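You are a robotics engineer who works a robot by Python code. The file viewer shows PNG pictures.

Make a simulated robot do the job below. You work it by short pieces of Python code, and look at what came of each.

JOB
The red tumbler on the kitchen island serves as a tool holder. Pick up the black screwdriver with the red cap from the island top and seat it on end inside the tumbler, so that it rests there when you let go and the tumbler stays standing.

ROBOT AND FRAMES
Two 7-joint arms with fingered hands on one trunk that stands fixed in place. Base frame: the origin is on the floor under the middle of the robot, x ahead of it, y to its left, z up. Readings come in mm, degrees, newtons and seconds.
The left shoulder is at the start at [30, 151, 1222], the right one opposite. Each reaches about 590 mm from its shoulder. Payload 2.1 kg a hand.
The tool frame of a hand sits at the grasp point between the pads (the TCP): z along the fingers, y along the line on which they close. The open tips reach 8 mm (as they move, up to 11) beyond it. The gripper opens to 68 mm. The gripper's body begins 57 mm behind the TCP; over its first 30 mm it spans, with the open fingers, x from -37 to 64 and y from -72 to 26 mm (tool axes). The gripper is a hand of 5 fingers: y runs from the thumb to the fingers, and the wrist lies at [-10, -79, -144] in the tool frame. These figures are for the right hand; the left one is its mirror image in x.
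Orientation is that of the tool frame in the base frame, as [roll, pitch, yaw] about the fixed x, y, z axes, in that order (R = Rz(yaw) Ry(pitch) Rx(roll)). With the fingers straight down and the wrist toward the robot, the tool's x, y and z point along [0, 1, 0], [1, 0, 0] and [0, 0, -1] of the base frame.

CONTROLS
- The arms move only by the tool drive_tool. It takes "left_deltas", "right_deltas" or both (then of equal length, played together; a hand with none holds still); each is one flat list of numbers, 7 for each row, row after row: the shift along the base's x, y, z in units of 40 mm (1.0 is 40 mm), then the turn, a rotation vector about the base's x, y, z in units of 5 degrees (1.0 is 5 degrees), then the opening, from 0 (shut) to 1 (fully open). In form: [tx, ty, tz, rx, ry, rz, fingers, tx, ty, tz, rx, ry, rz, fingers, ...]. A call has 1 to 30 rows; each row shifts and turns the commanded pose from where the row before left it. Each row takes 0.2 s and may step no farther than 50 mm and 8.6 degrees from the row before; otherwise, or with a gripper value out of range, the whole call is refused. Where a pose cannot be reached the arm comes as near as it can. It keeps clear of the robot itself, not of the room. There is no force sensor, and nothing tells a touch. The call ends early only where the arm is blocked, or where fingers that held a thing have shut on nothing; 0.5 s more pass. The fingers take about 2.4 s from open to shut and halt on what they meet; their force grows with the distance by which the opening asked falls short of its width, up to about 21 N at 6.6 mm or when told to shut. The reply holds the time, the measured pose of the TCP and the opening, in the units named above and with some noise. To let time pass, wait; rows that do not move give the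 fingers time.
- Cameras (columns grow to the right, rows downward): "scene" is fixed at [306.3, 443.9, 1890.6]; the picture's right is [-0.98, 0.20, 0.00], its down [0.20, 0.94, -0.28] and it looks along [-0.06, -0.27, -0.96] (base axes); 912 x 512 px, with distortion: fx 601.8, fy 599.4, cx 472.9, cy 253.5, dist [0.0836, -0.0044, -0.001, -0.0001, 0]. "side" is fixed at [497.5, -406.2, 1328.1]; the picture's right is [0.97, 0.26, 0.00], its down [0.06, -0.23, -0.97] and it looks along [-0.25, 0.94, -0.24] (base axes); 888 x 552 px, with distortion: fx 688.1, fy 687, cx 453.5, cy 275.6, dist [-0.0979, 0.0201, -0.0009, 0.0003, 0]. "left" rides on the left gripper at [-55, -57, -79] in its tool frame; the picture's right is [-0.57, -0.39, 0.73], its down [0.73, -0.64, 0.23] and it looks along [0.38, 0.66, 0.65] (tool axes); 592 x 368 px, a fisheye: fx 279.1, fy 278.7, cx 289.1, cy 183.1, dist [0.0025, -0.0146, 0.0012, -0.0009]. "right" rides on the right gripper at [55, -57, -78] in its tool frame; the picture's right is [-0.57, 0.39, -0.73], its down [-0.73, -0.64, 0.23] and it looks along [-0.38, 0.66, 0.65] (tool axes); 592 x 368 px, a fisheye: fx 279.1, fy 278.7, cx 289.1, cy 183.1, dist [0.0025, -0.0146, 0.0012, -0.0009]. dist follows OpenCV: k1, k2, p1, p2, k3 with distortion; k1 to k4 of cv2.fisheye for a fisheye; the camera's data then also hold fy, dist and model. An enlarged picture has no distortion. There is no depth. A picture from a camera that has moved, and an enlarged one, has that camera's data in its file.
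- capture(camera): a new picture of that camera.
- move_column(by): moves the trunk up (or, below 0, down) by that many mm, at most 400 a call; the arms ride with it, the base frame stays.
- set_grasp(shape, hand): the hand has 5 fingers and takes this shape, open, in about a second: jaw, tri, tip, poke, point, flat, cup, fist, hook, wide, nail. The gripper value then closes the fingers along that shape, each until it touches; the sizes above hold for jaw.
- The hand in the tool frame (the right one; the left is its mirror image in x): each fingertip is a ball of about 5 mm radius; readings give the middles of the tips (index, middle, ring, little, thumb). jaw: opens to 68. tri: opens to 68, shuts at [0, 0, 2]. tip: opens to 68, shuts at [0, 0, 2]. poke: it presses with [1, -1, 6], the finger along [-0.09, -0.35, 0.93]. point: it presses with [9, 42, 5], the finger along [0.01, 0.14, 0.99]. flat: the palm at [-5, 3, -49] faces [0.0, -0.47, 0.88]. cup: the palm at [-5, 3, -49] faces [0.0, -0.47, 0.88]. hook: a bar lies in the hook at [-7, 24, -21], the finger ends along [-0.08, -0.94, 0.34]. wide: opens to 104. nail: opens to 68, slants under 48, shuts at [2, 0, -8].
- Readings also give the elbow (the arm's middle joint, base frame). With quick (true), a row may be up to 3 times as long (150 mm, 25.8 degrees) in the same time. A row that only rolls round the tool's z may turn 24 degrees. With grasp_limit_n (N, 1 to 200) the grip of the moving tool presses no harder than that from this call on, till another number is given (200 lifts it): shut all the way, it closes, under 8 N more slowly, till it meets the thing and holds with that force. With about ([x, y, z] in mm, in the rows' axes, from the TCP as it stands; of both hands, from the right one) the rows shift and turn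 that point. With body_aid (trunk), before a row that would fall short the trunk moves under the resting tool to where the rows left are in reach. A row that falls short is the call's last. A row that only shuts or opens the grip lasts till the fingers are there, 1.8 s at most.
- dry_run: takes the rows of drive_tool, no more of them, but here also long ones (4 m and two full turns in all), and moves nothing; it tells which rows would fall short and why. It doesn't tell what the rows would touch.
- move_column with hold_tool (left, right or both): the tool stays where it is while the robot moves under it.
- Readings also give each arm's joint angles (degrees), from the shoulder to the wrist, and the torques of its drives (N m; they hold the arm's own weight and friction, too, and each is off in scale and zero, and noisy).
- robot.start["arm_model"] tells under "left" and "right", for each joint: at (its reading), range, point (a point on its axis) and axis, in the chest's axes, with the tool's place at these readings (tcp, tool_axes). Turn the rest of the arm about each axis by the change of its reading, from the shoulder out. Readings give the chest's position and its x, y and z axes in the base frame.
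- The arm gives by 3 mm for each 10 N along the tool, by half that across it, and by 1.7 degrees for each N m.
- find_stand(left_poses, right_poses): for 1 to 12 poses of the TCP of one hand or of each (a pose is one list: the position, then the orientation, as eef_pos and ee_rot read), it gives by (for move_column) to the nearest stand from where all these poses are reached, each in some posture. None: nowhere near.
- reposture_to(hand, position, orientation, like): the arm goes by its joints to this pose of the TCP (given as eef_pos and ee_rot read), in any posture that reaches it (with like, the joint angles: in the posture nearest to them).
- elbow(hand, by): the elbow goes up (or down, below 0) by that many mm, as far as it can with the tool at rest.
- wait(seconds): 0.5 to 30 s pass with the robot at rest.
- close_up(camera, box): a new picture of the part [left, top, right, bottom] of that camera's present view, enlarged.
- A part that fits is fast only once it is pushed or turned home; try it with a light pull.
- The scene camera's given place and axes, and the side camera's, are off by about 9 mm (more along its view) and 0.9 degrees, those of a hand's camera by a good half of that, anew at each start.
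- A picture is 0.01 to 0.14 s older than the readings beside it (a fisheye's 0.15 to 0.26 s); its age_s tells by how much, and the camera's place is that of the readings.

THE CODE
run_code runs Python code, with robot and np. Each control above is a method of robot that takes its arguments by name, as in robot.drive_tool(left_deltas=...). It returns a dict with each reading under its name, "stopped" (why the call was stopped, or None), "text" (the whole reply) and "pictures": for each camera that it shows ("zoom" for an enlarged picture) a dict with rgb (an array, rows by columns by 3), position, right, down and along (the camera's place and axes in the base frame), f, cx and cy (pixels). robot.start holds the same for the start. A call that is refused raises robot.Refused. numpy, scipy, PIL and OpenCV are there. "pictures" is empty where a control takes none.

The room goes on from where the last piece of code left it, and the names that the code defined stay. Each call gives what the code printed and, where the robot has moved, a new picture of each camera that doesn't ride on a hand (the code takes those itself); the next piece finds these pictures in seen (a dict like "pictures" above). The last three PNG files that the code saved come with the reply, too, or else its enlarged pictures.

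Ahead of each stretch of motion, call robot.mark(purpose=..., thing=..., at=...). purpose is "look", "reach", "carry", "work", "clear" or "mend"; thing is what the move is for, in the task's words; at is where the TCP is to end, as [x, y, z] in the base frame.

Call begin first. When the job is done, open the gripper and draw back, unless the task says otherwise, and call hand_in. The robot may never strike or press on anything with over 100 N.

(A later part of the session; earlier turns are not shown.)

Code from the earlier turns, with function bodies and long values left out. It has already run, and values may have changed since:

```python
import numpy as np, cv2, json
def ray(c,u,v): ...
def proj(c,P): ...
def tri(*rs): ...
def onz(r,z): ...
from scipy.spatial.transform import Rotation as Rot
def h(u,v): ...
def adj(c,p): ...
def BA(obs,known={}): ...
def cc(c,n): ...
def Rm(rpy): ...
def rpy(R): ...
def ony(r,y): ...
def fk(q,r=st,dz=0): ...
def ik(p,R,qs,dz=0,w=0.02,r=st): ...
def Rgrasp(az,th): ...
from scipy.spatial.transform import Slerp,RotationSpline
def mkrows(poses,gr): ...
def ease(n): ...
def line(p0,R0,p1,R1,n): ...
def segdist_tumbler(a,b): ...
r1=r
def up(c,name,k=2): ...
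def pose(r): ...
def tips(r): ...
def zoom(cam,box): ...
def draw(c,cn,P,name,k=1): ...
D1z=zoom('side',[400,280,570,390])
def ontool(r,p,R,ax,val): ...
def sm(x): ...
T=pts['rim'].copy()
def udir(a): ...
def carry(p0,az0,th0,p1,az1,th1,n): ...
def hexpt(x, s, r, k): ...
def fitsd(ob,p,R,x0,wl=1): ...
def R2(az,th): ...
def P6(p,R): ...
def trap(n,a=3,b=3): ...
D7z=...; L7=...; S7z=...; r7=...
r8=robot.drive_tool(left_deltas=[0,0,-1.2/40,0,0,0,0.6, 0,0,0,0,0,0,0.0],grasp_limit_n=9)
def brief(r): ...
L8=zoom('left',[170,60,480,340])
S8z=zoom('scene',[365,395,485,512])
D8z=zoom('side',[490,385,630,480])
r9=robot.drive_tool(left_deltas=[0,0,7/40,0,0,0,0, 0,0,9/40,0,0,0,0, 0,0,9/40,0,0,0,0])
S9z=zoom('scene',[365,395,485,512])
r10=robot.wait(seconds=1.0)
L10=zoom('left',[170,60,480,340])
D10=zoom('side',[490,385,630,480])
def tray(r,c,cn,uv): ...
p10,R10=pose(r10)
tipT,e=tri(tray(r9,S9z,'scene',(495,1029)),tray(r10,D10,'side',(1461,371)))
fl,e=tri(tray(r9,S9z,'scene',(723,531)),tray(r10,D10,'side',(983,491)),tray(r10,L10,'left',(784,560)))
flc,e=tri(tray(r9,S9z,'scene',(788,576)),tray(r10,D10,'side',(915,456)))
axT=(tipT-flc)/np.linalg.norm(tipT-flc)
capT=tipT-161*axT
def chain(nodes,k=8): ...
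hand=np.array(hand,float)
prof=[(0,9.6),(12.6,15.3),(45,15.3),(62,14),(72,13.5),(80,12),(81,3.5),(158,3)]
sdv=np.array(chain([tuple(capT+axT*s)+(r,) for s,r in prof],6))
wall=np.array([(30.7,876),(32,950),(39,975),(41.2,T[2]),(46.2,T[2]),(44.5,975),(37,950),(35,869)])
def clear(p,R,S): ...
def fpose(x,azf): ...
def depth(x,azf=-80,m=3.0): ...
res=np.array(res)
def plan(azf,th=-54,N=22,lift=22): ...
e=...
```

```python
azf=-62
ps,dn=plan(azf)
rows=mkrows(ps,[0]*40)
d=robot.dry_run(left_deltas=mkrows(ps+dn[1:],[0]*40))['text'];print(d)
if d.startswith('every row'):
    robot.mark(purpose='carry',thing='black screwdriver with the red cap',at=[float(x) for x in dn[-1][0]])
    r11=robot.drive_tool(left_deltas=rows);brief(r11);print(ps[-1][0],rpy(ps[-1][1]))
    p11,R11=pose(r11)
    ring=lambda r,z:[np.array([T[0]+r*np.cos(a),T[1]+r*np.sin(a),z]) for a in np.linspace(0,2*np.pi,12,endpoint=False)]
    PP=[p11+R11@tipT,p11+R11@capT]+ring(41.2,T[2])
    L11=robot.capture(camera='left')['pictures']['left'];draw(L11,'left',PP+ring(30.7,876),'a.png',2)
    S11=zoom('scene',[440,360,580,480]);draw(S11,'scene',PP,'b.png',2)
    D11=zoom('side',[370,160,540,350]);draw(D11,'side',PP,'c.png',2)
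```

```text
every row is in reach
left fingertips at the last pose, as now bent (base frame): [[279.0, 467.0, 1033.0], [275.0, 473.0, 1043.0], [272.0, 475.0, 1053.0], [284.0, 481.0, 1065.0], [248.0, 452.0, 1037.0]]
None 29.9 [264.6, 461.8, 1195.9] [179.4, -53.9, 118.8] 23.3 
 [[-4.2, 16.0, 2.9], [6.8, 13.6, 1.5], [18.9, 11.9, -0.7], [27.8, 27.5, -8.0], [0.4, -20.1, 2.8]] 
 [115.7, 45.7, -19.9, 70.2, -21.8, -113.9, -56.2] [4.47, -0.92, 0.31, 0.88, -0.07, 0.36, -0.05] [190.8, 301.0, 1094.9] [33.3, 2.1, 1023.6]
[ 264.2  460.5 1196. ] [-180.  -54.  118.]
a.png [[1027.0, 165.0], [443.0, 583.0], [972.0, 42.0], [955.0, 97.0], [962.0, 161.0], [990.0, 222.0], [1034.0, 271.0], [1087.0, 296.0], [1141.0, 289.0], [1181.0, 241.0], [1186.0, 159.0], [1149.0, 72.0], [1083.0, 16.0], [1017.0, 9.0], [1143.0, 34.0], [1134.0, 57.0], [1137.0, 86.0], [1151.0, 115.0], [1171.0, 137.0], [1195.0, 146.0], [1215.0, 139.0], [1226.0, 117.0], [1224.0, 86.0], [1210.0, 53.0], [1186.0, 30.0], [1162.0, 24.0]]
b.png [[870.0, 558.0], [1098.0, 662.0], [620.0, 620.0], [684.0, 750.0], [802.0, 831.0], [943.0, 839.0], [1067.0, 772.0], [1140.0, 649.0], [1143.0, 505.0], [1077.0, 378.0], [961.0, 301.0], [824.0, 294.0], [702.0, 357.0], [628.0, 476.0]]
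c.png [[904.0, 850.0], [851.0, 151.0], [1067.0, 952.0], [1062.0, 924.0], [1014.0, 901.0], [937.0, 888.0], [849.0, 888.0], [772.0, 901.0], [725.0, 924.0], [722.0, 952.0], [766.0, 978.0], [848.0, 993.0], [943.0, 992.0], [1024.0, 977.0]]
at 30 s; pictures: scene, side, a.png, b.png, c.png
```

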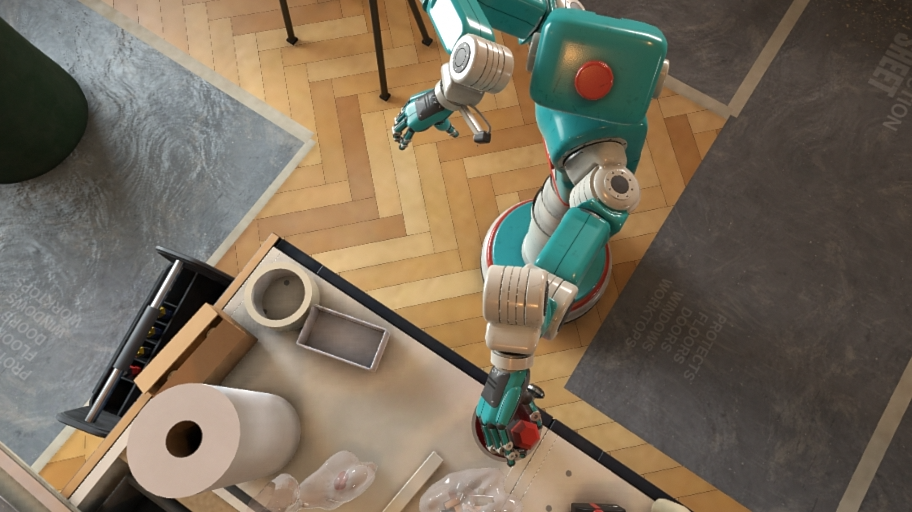

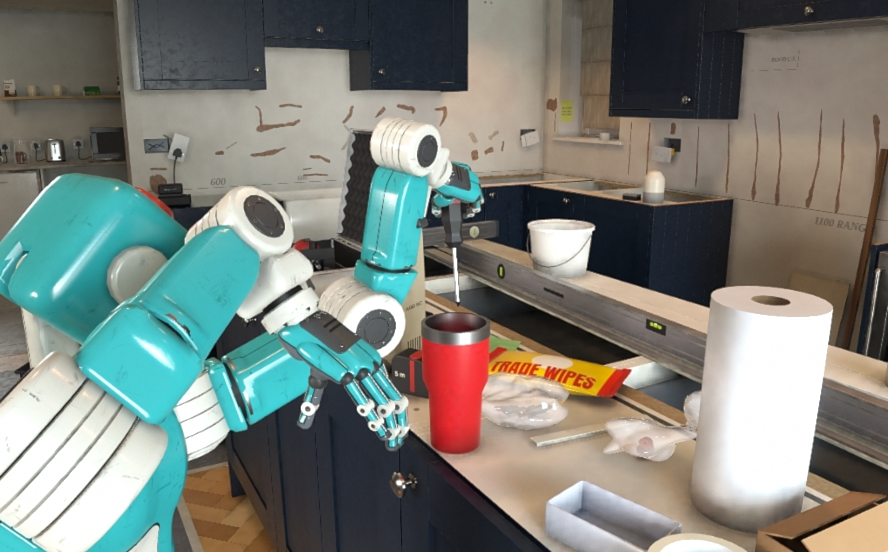

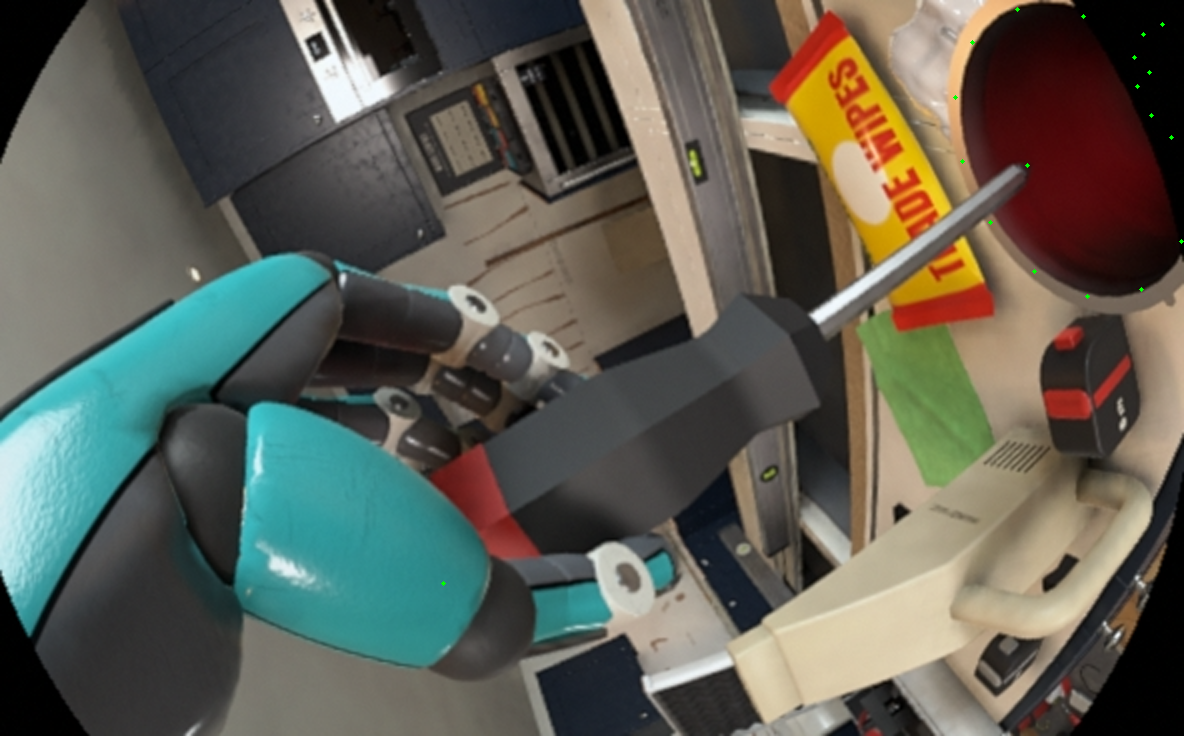

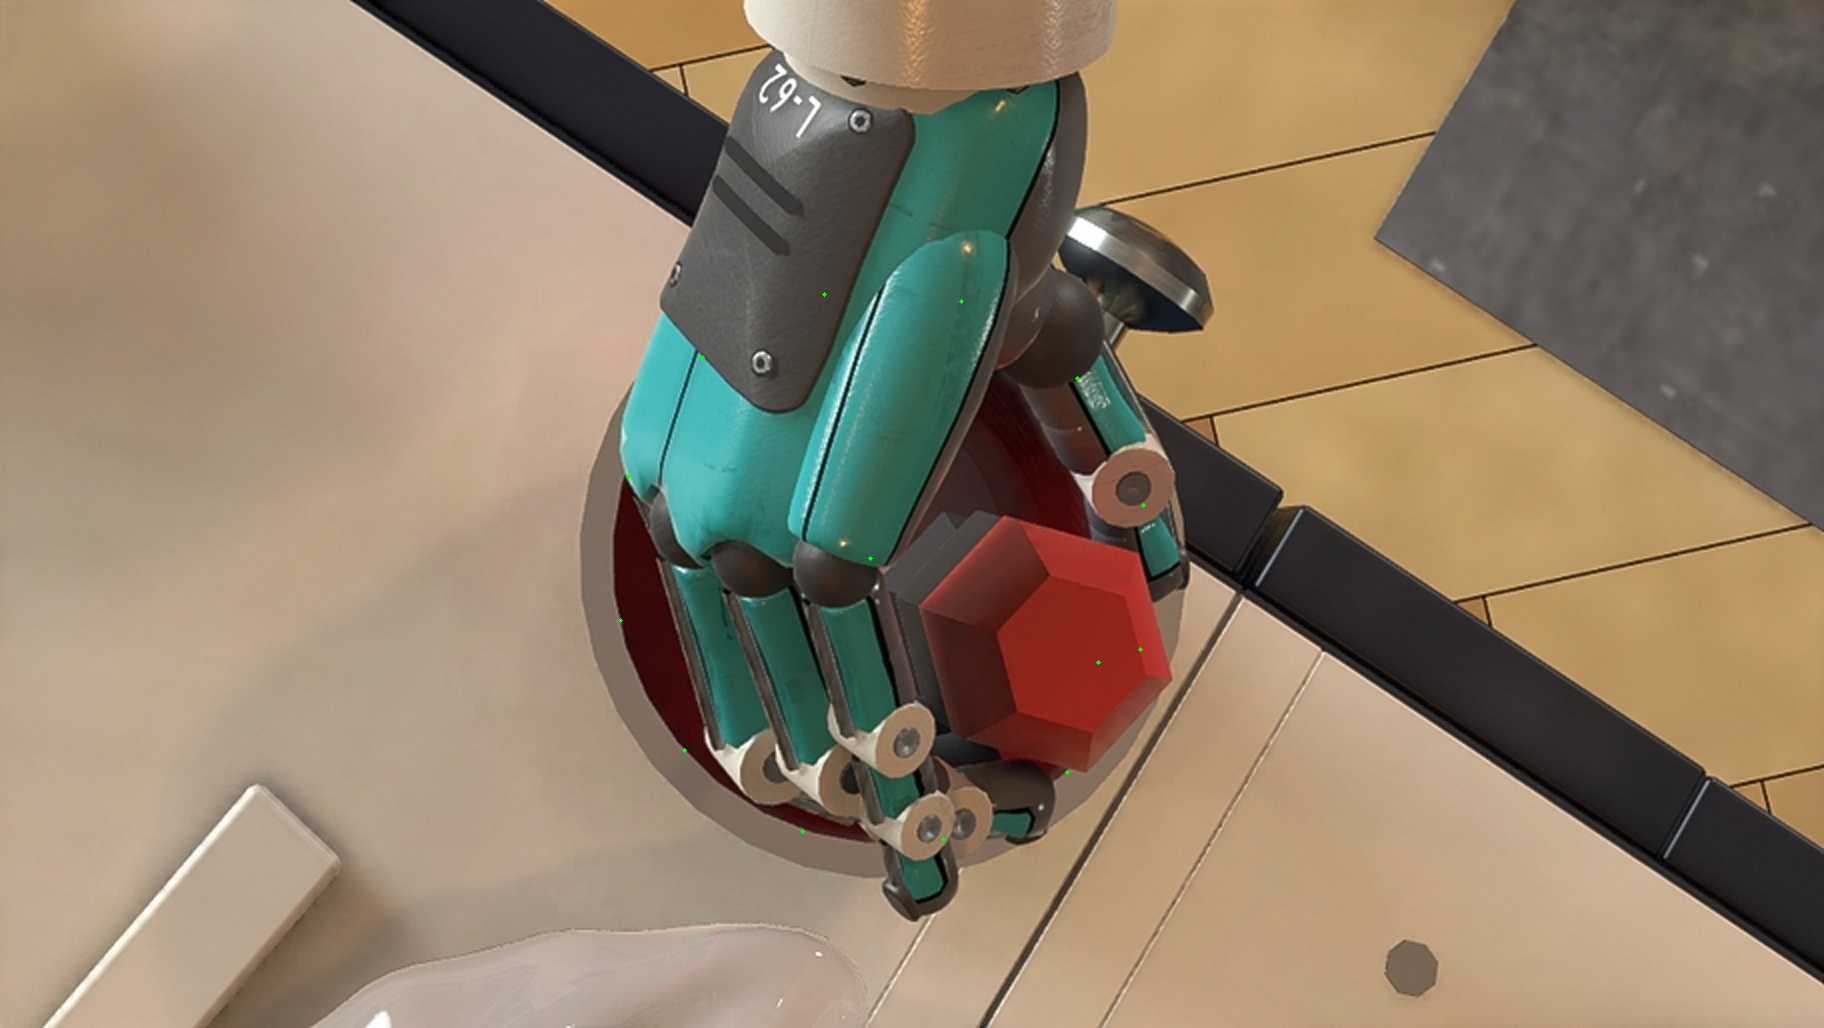

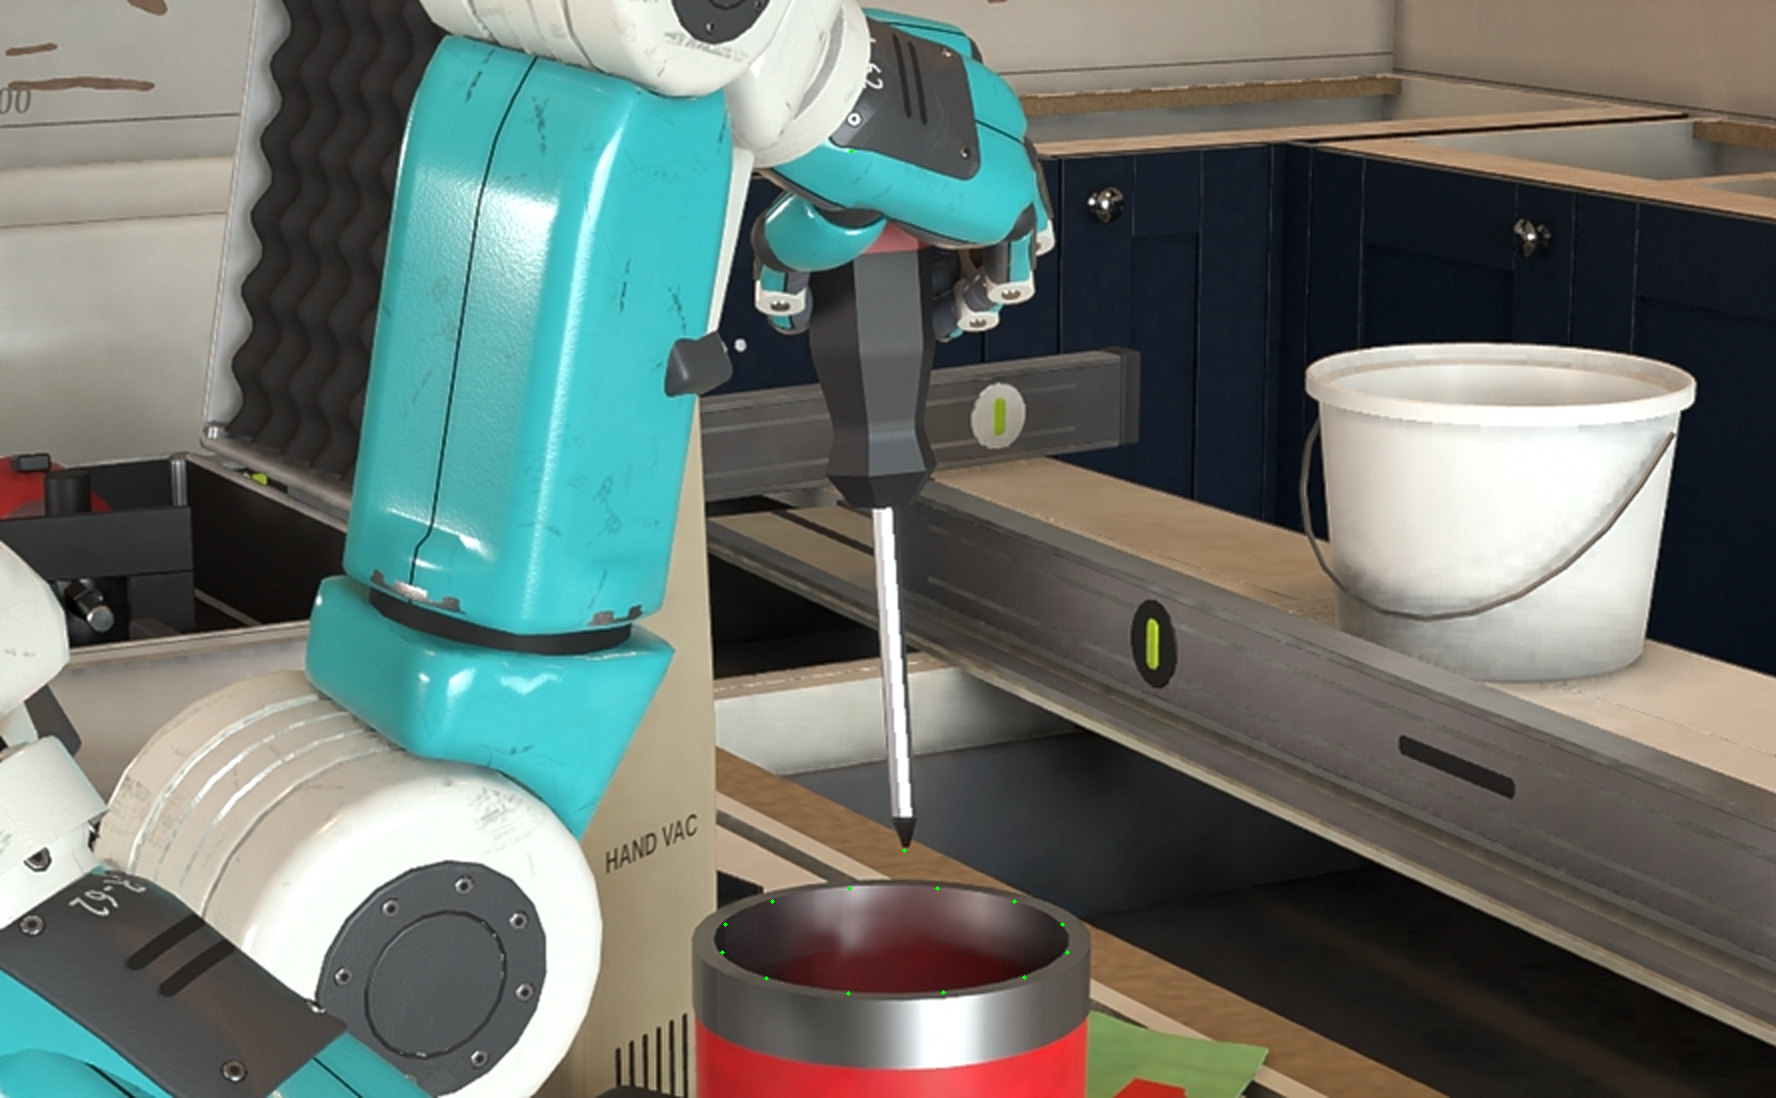

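```python
Pf,Rf=dn[-1]
dn2=line(p11,Rf,Pf,Rf,10)
rows=mkrows(dn2,[0]*10)
d=robot.dry_run(left_deltas=rows)['text'];print(d)
if d.startswith('every row'):
    r12=robot.drive_tool(left_deltas=rows);brief(r12);print(Pf)
    p12,R12=pose(r12);print(p12+R12@tipT,clear(p12,R12,hand).min(),hand[np.argsort(clear(p12,R12,hand))[:6]])
    PP=[p12+R12@capT]+ring(41.2,T[2])
    L12=robot.capture(camera='left')['pictures']['left'];up(L12,'a.png')
    S12=zoom('scene',[450,365,565,470]);draw(S12,'scene',PP,'b.png',2)
    D12=zoom('side',[390,270,530,360]);draw(D12,'side',PP,'c.png',2)
```

```text
every row is in reach
left fingertips at the last pose, as now bent (base frame): [[279.0, 466.0, 1033.0], [274.0, 470.0, 1043.0], [270.0, 474.0, 1054.0], [284.0, 480.0, 1066.0], [247.0, 451.0, 1037.0]]
None 32.3 [264.8, 458.3, 1039.1] [179.4, -53.9, 118.8] 23.8 
 [[-4.2, 16.0, 2.9], [7.8, 13.0, 1.6], [18.5, 12.3, 1.3], [27.8, 27.5, -8.0], [0.4, -20.1, 2.8]] 
 [65.3, 26.8, 28.1, 110.6, -40.4, -104.5, -69.2] [4.65, 1.75, -0.31, 1.0, 0.03, 0.41, -0.01] [220.5, 260.1, 938.0] [33.5, 1.9, 1023.7]
[ 264.9  459.7 1038.4]
[275.7 443.4 913.6] 4.381461753370813 [[ -3.  -28.  -14.5   6.5]
 [  6.9  32.  -10.7   6. ]
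 [  7.   31.   -8.    6. ]
 [  7.   31.   -8.    6. ]
 [  6.7  33.  -13.4   6.1]
 [  6.6  34.  -16.1   6.1]]
b.png [[1037.0, 661.0], [604.0, 658.0], [676.0, 807.0], [811.0, 899.0], [972.0, 908.0], [1114.0, 832.0], [1197.0, 691.0], [1201.0, 527.0], [1126.0, 382.0], [992.0, 294.0], [836.0, 285.0], [697.0, 358.0], [612.0, 494.0]]
c.png [[745.0, 386.0], [1205.0, 666.0], [1195.0, 607.0], [1094.0, 558.0], [930.0, 530.0], [744.0, 531.0], [582.0, 558.0], [482.0, 608.0], [476.0, 667.0], [569.0, 720.0], [742.0, 751.0], [943.0, 751.0], [1114.0, 719.0]]
at 32 s; pictures: scene, side, a.png, b.png, c.png
```

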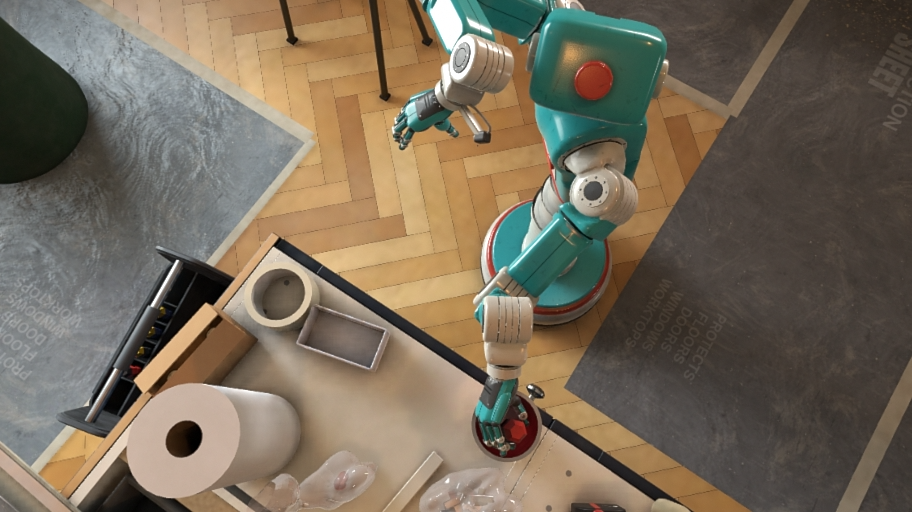

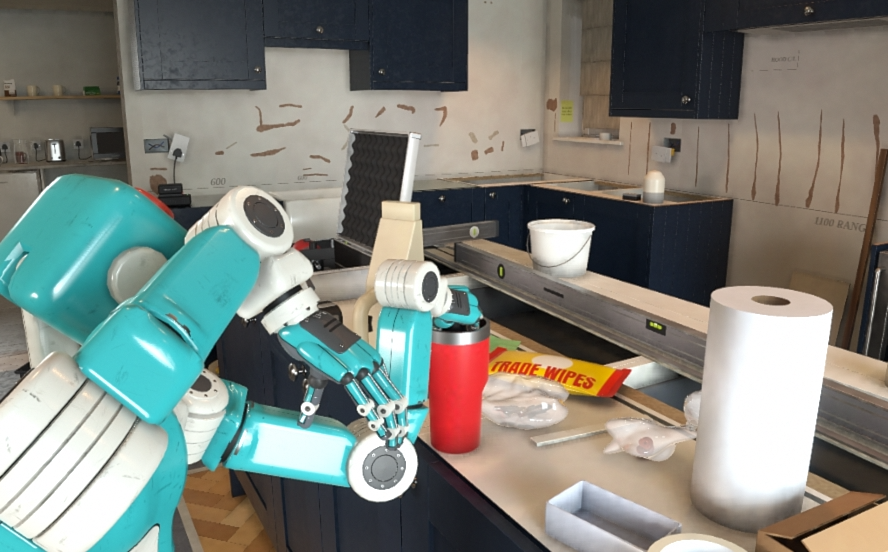

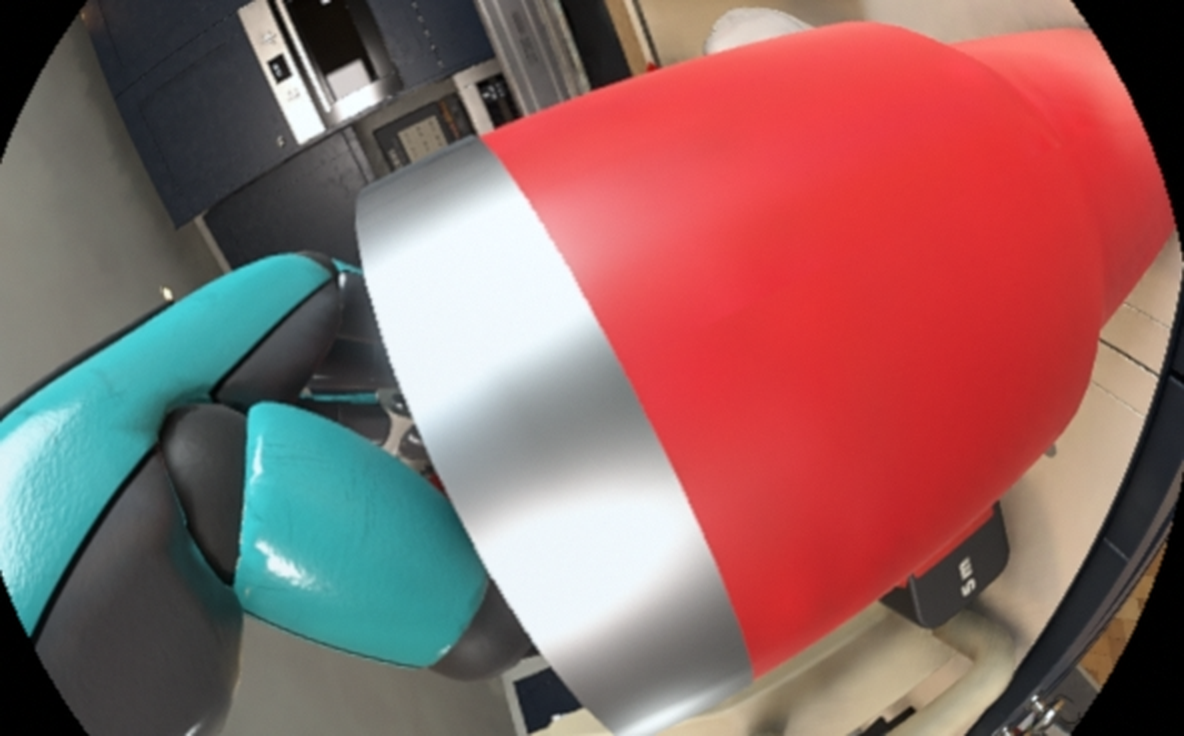

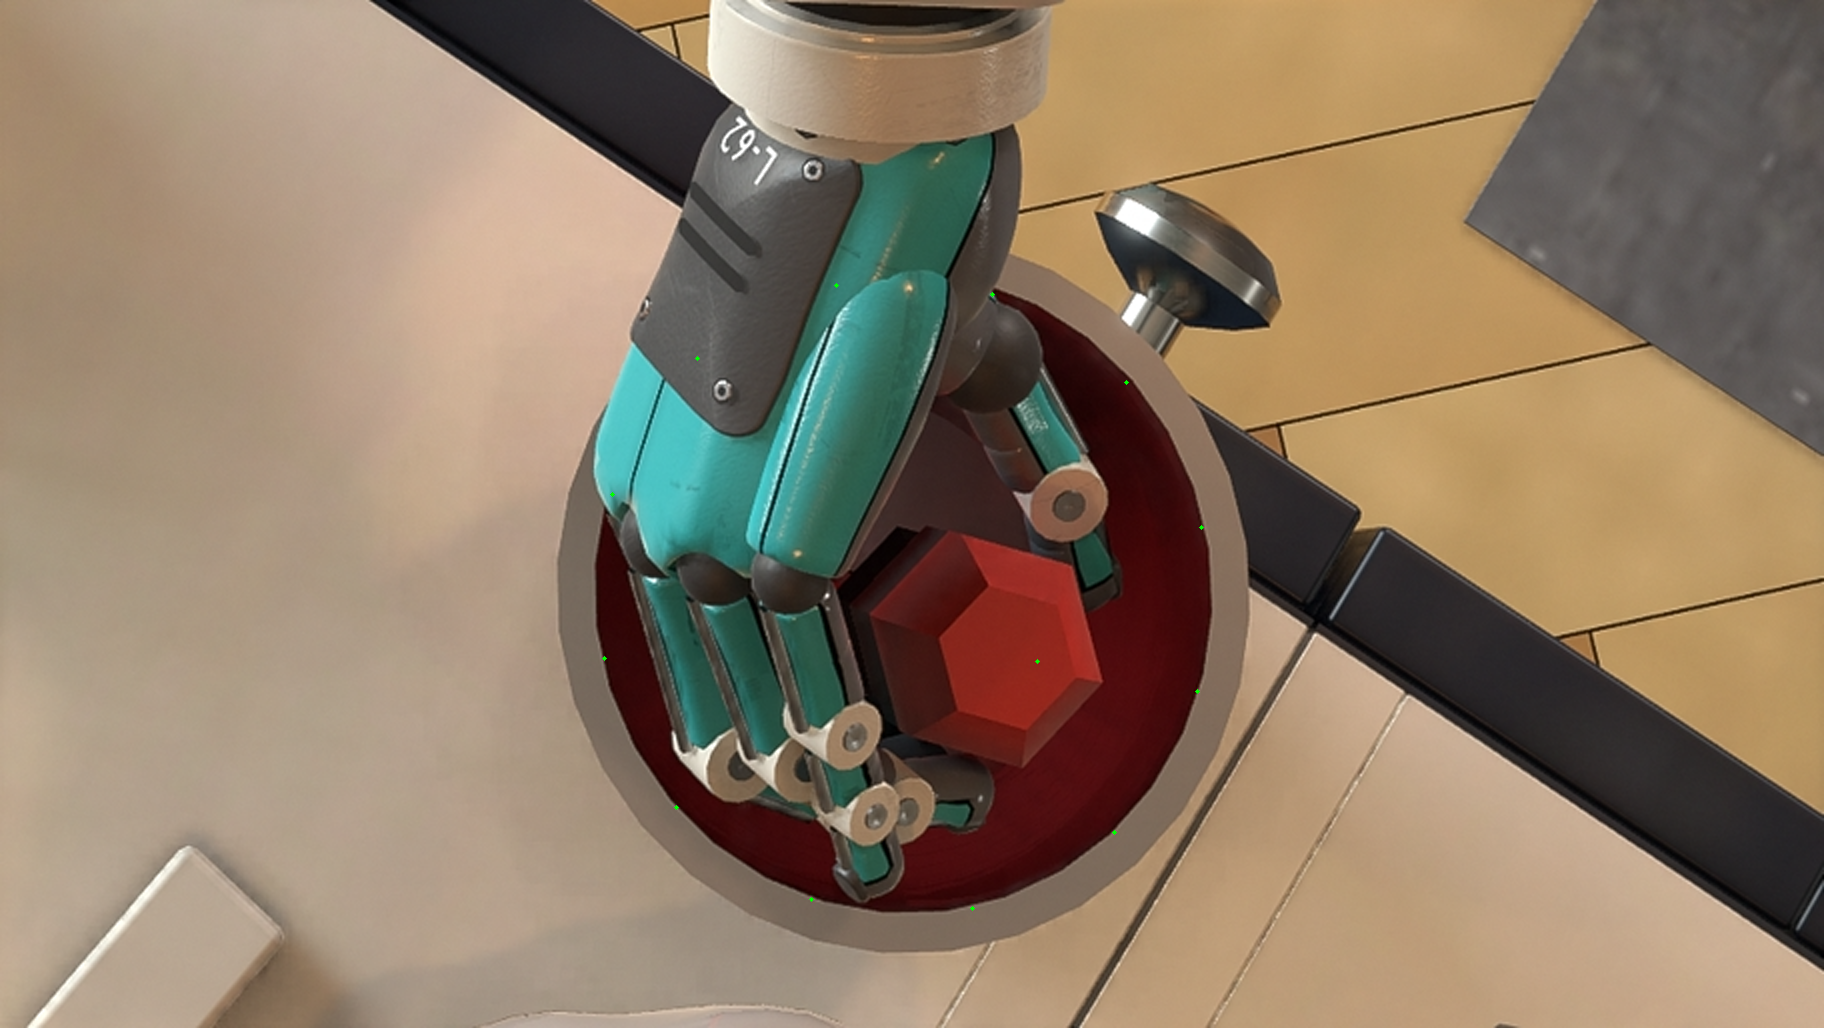

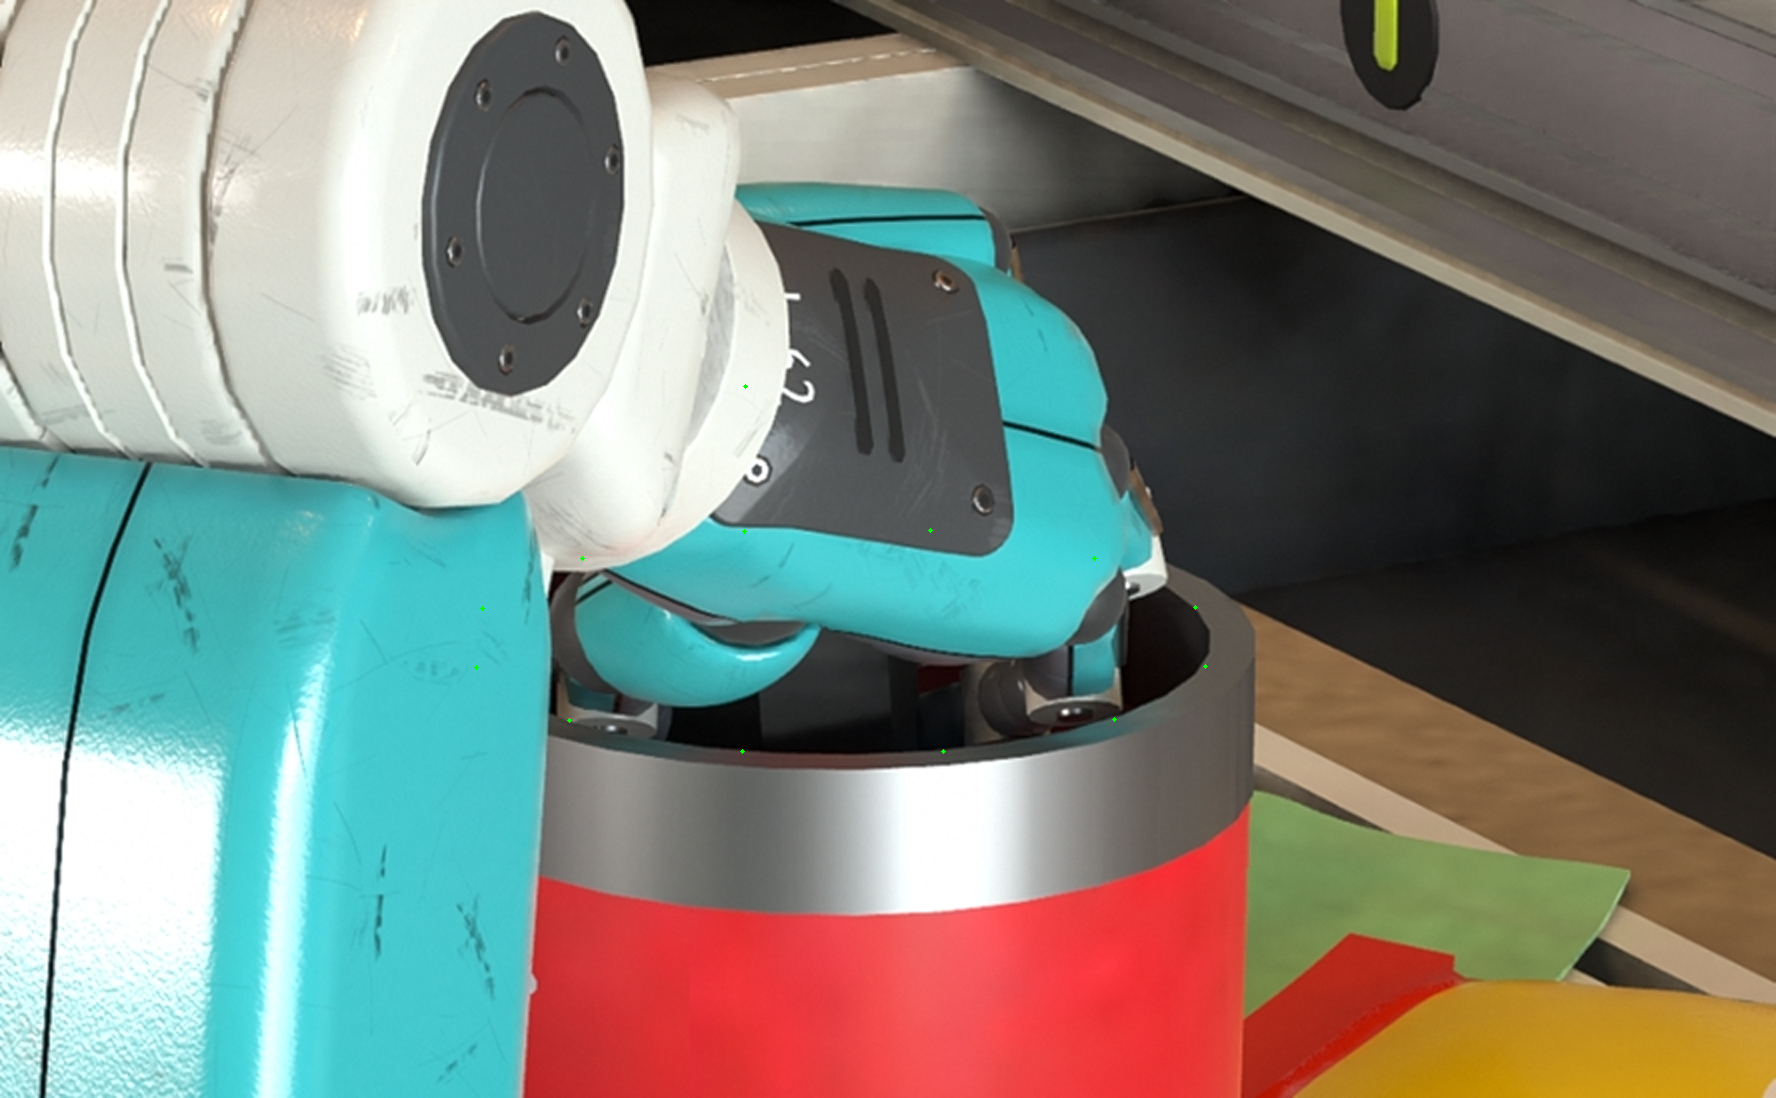

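```python
dl=-3.5*udir(azf)+np.array([0,0,-5.])
cl=clear(p12+dl,R12,hand);print(np.sort(cl)[:8],hand[np.argsort(cl)[:8]])
r13=robot.drive_tool(left_deltas=[float(x) for x in dl/40]+[0,0,0,0]);brief(r13)
robot.mark(purpose='clear',thing='black screwdriver with the red cap',at=[float(x) for x in p12+dl])
r14=robot.drive_tool(left_deltas=[0,0,0,0,0,0,0.3, 0,0,0,0,0,0,0.47],grasp_limit_n=1);brief(r14)
S14=zoom('scene',[450,365,565,470]);draw(S14,'scene',ring(41.2,T[2]),'b.png',2)
D14=zoom('side',[390,270,530,360]);draw(D14,'side',ring(41.2,T[2]),'c.png',2)
```

```text
[1.6 1.9 2.  2.  2.  2.2 2.3 2.3] [[ 18.   24.    0.    5. ]
 [ 18.1  24.7  -1.4   5.1]
 [  6.3  36.  -21.6   6.2]
 [  0.  -29.  -34.7   7.8]
 [  6.1  37.  -24.3   6.3]
 [  6.4  35.  -18.9   6.2]
 [  6.   38.  -27.    6.3]
 [  6.   38.  -27.    6.3]]
None 32.9 [262.2, 461.6, 1032.0] [179.4, -53.9, 118.8] 23.8 
 [[-4.2, 16.0, 2.9], [7.8, 13.0, 1.6], [18.5, 12.3, 1.3], [27.8, 27.5, -8.0], [0.4, -20.1, 2.8]] 
 [63.9, 26.8, 29.4, 111.3, -39.6, -103.8, -69.3] [5.4, 1.84, -0.78, 0.87, -0.01, 0.29, -0.02] [218.1, 259.6, 935.7] [33.4, 2.0, 1023.6]
None 34.2 [262.4, 461.4, 1032.3] [179.4, -53.9, 118.8] 32.2 
 [[-3.8, 20.8, 2.1], [7.2, 19.6, 2.2], [16.9, 21.0, 1.2], [28.7, 21.3, -8.5], [0.6, -22.1, 1.8]] 
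 [64.0, 26.8, 29.4, 111.2, -39.6, -103.9, -69.3] [4.8, 2.15, -0.4, 0.86, 0.02, 0.25, -0.04] [219.6, 260.2, 937.4] [33.4, 1.8, 1023.6]
b.png [[604.0, 658.0], [676.0, 807.0], [811.0, 899.0], [972.0, 908.0], [1114.0, 832.0], [1197.0, 691.0], [1201.0, 527.0], [1126.0, 382.0], [992.0, 294.0], [836.0, 285.0], [697.0, 358.0], [612.0, 494.0]]
c.png [[1205.0, 666.0], [1195.0, 607.0], [1094.0, 558.0], [930.0, 530.0], [744.0, 531.0], [582.0, 558.0], [482.0, 608.0], [476.0, 667.0], [569.0, 720.0], [742.0, 751.0], [943.0, 751.0], [1114.0, 719.0]]
at 34 s; pictures: scene, side, b.png, c.png
```

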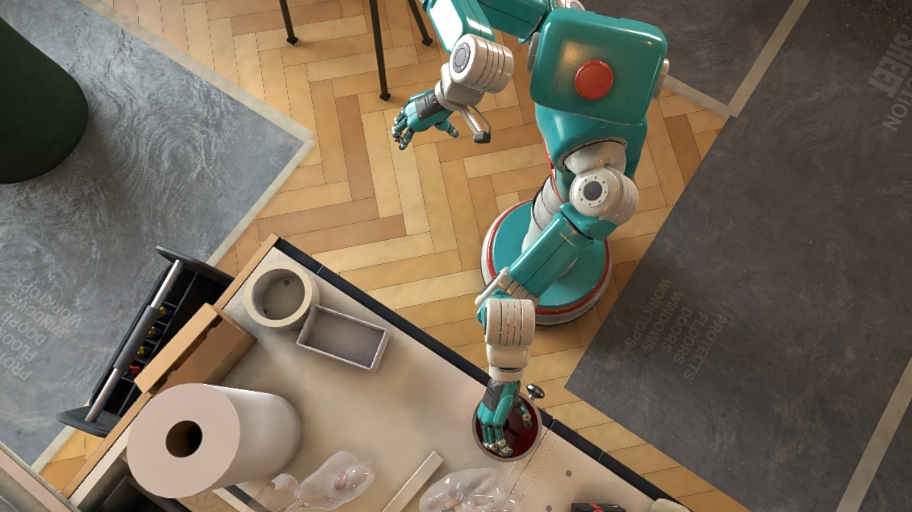

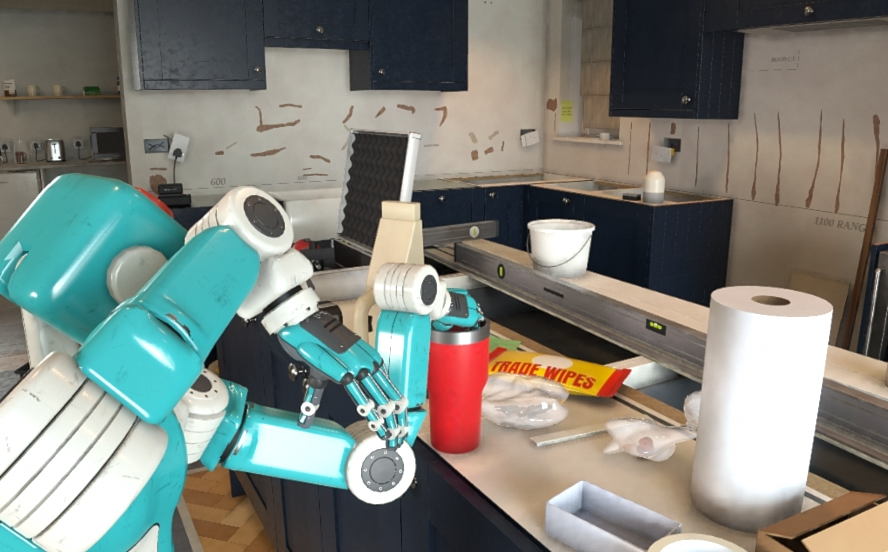

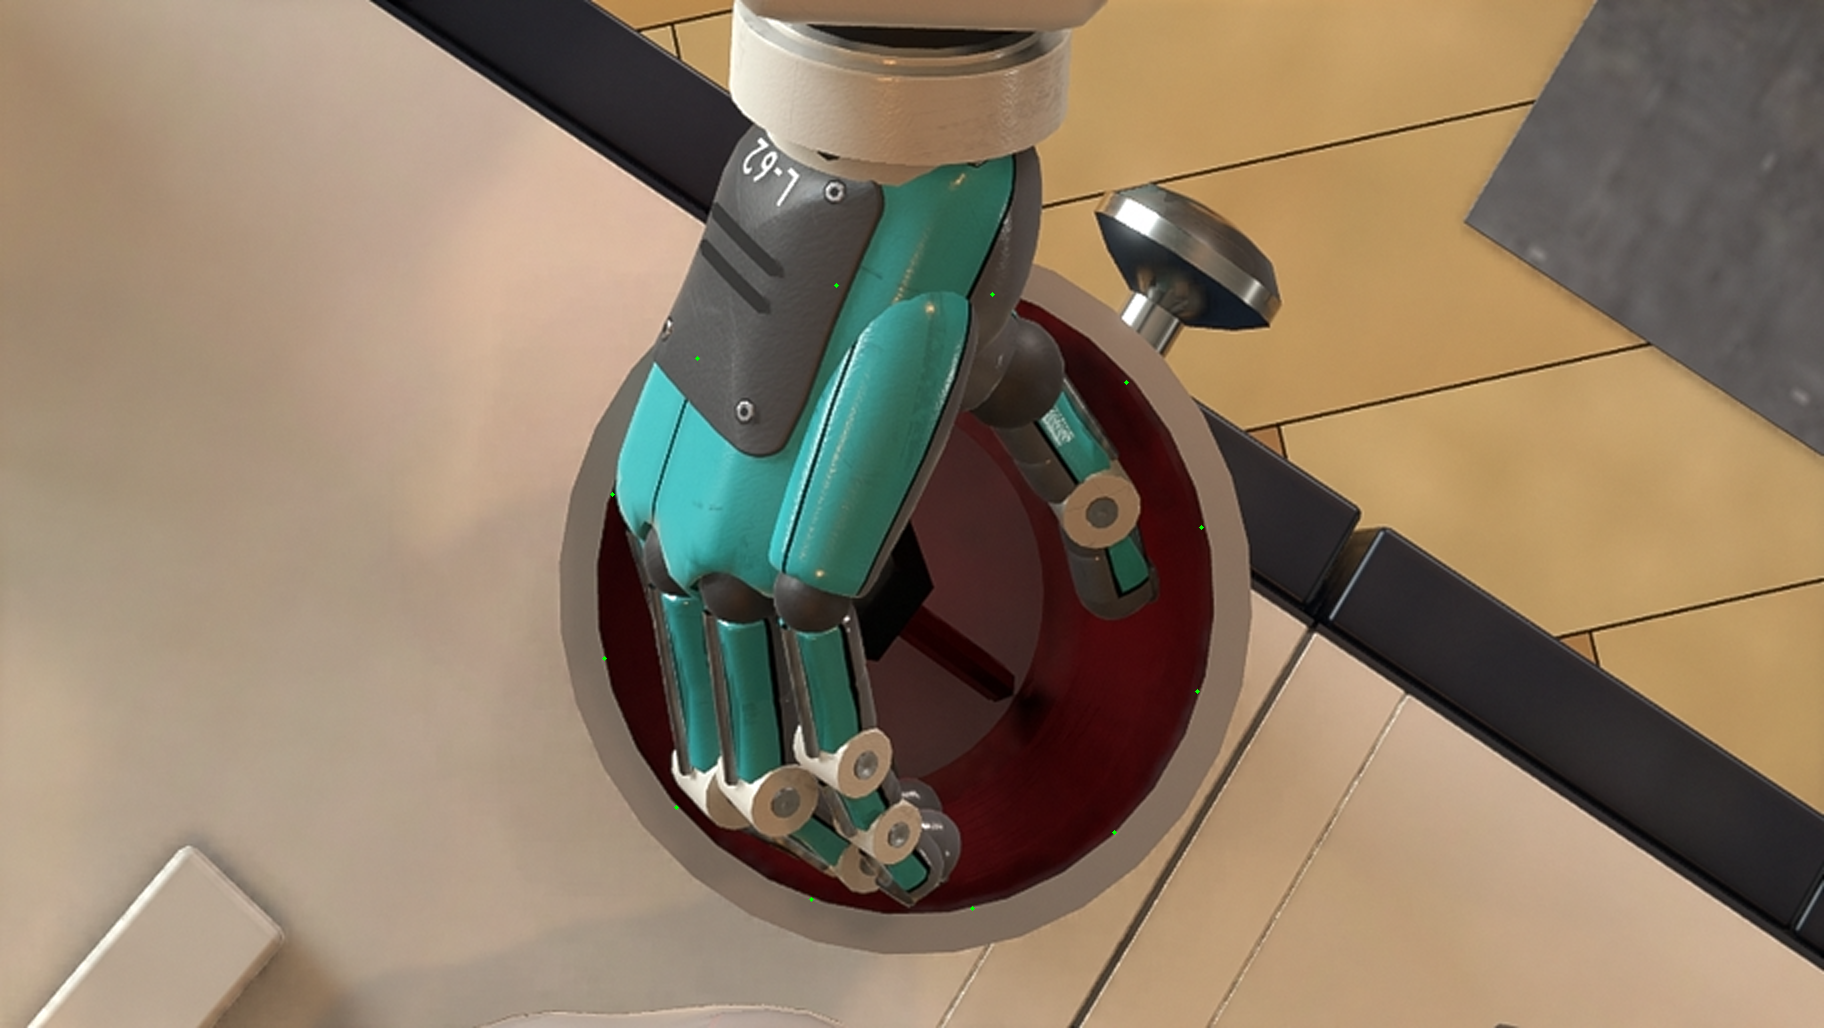

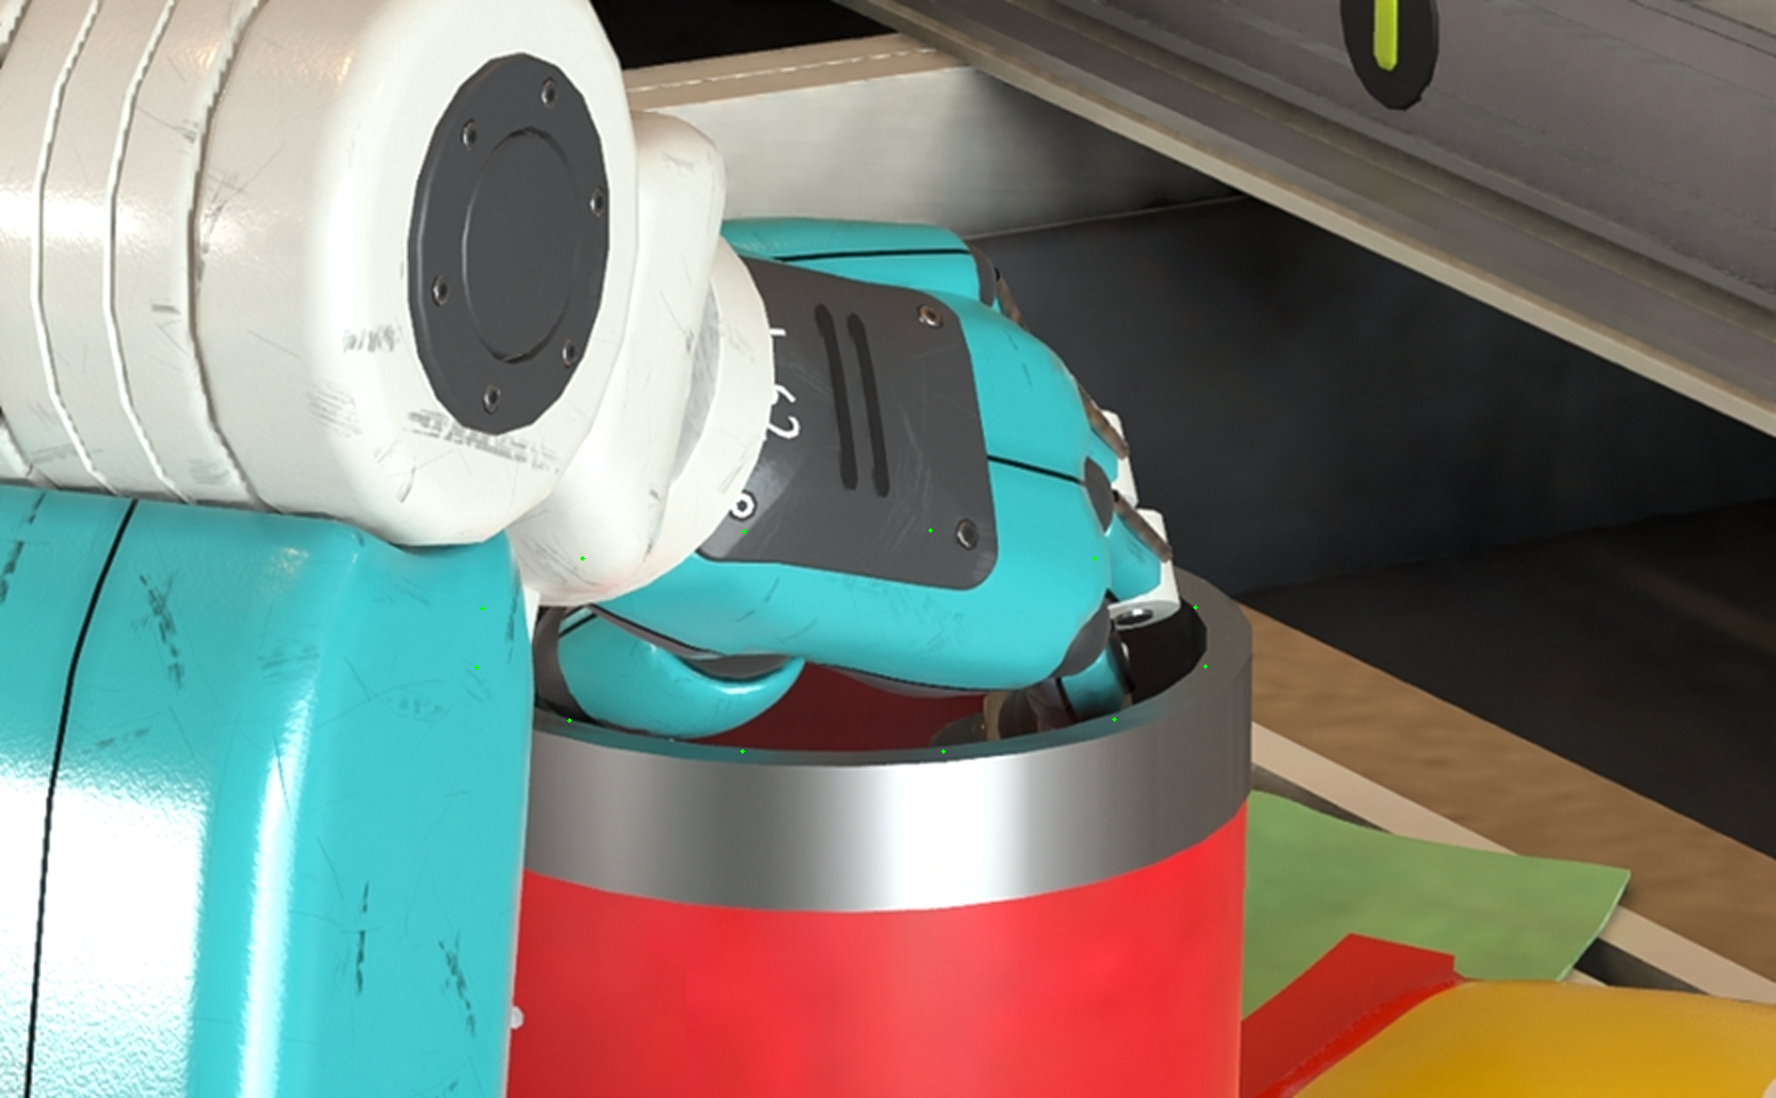

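```python
p14,R14=pose(r14)
Pe=np.array([350,385,1135.])
ss=ease(11);poses=[]
for s in ss:
    p=p14.copy();p[2]+= (Pe[2]-p14[2])*(1-(1-s)**1.4);p[:2]+=(Pe[:2]-p14[:2])*np.clip((s-0.28)/0.72,0,1)**1.4
    poses.append((p,Rf))
gr=[0.47]*5+[0.58,0.69,0.8,0.91,1,1]
print([round(clear(p,R14,hand).min()) for p,R in poses])
rows=mkrows(poses,gr)
d=robot.dry_run(left_deltas=rows)['text'];print(d)
if d.startswith('every row'):
    robot.mark(purpose='clear',thing='red tumbler',at=[float(x) for x in Pe])
    r15=robot.drive_tool(left_deltas=rows,grasp_limit_n=200);brief(r15)
    S15=zoom('scene',[450,365,565,470]);draw(S15,'scene',ring(41.2,T[2]),'b.png',2)
    D15=zoom('side',[400,290,660,520]);draw(D15,'side',ring(41.2,T[2]),'c.png',1)
```

```text
[1, 3, 3, 8, 21, 34, 45, 56, 68, 78, 86, 91]
every row is in reach
left fingertips at the last pose, as now bent (base frame): [[369.0, 394.0, 1132.0], [365.0, 399.0, 1141.0], [364.0, 403.0, 1150.0], [365.0, 404.0, 1163.0], [330.0, 376.0, 1135.0]]
None 36.8 [352.0, 382.7, 1136.9] [179.7, -54.0, 118.6] 63.8 
 [[-4.2, 37.7, 2.1], [6.7, 38.2, 3.1], [19.8, 39.5, 0.1], [27.9, 37.2, -12.8], [-0.2, -38.5, 0.3]] 
 [97.1, 11.2, 11.1, 76.3, -62.6, -101.7, -57.9] [6.33, 0.07, -0.41, 1.15, 0.04, 0.26, -0.05] [262.5, 197.6, 1046.8] [33.7, 1.0, 1022.8]
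b.png [[604.0, 658.0], [676.0, 807.0], [811.0, 899.0], [972.0, 908.0], [1114.0, 832.0], [1197.0, 691.0], [1201.0, 527.0], [1126.0, 382.0], [992.0, 294.0], [836.0, 285.0], [697.0, 358.0], [612.0, 494.0]]
c.png [[337.0, 81.0], [335.0, 69.0], [316.0, 60.0], [284.0, 55.0], [249.0, 55.0], [218.0, 60.0], [199.0, 70.0], [197.0, 81.0], [215.0, 91.0], [248.0, 97.0], [287.0, 97.0], [320.0, 91.0]]
at 37 s; pictures: scene, side, b.png, c.png
```

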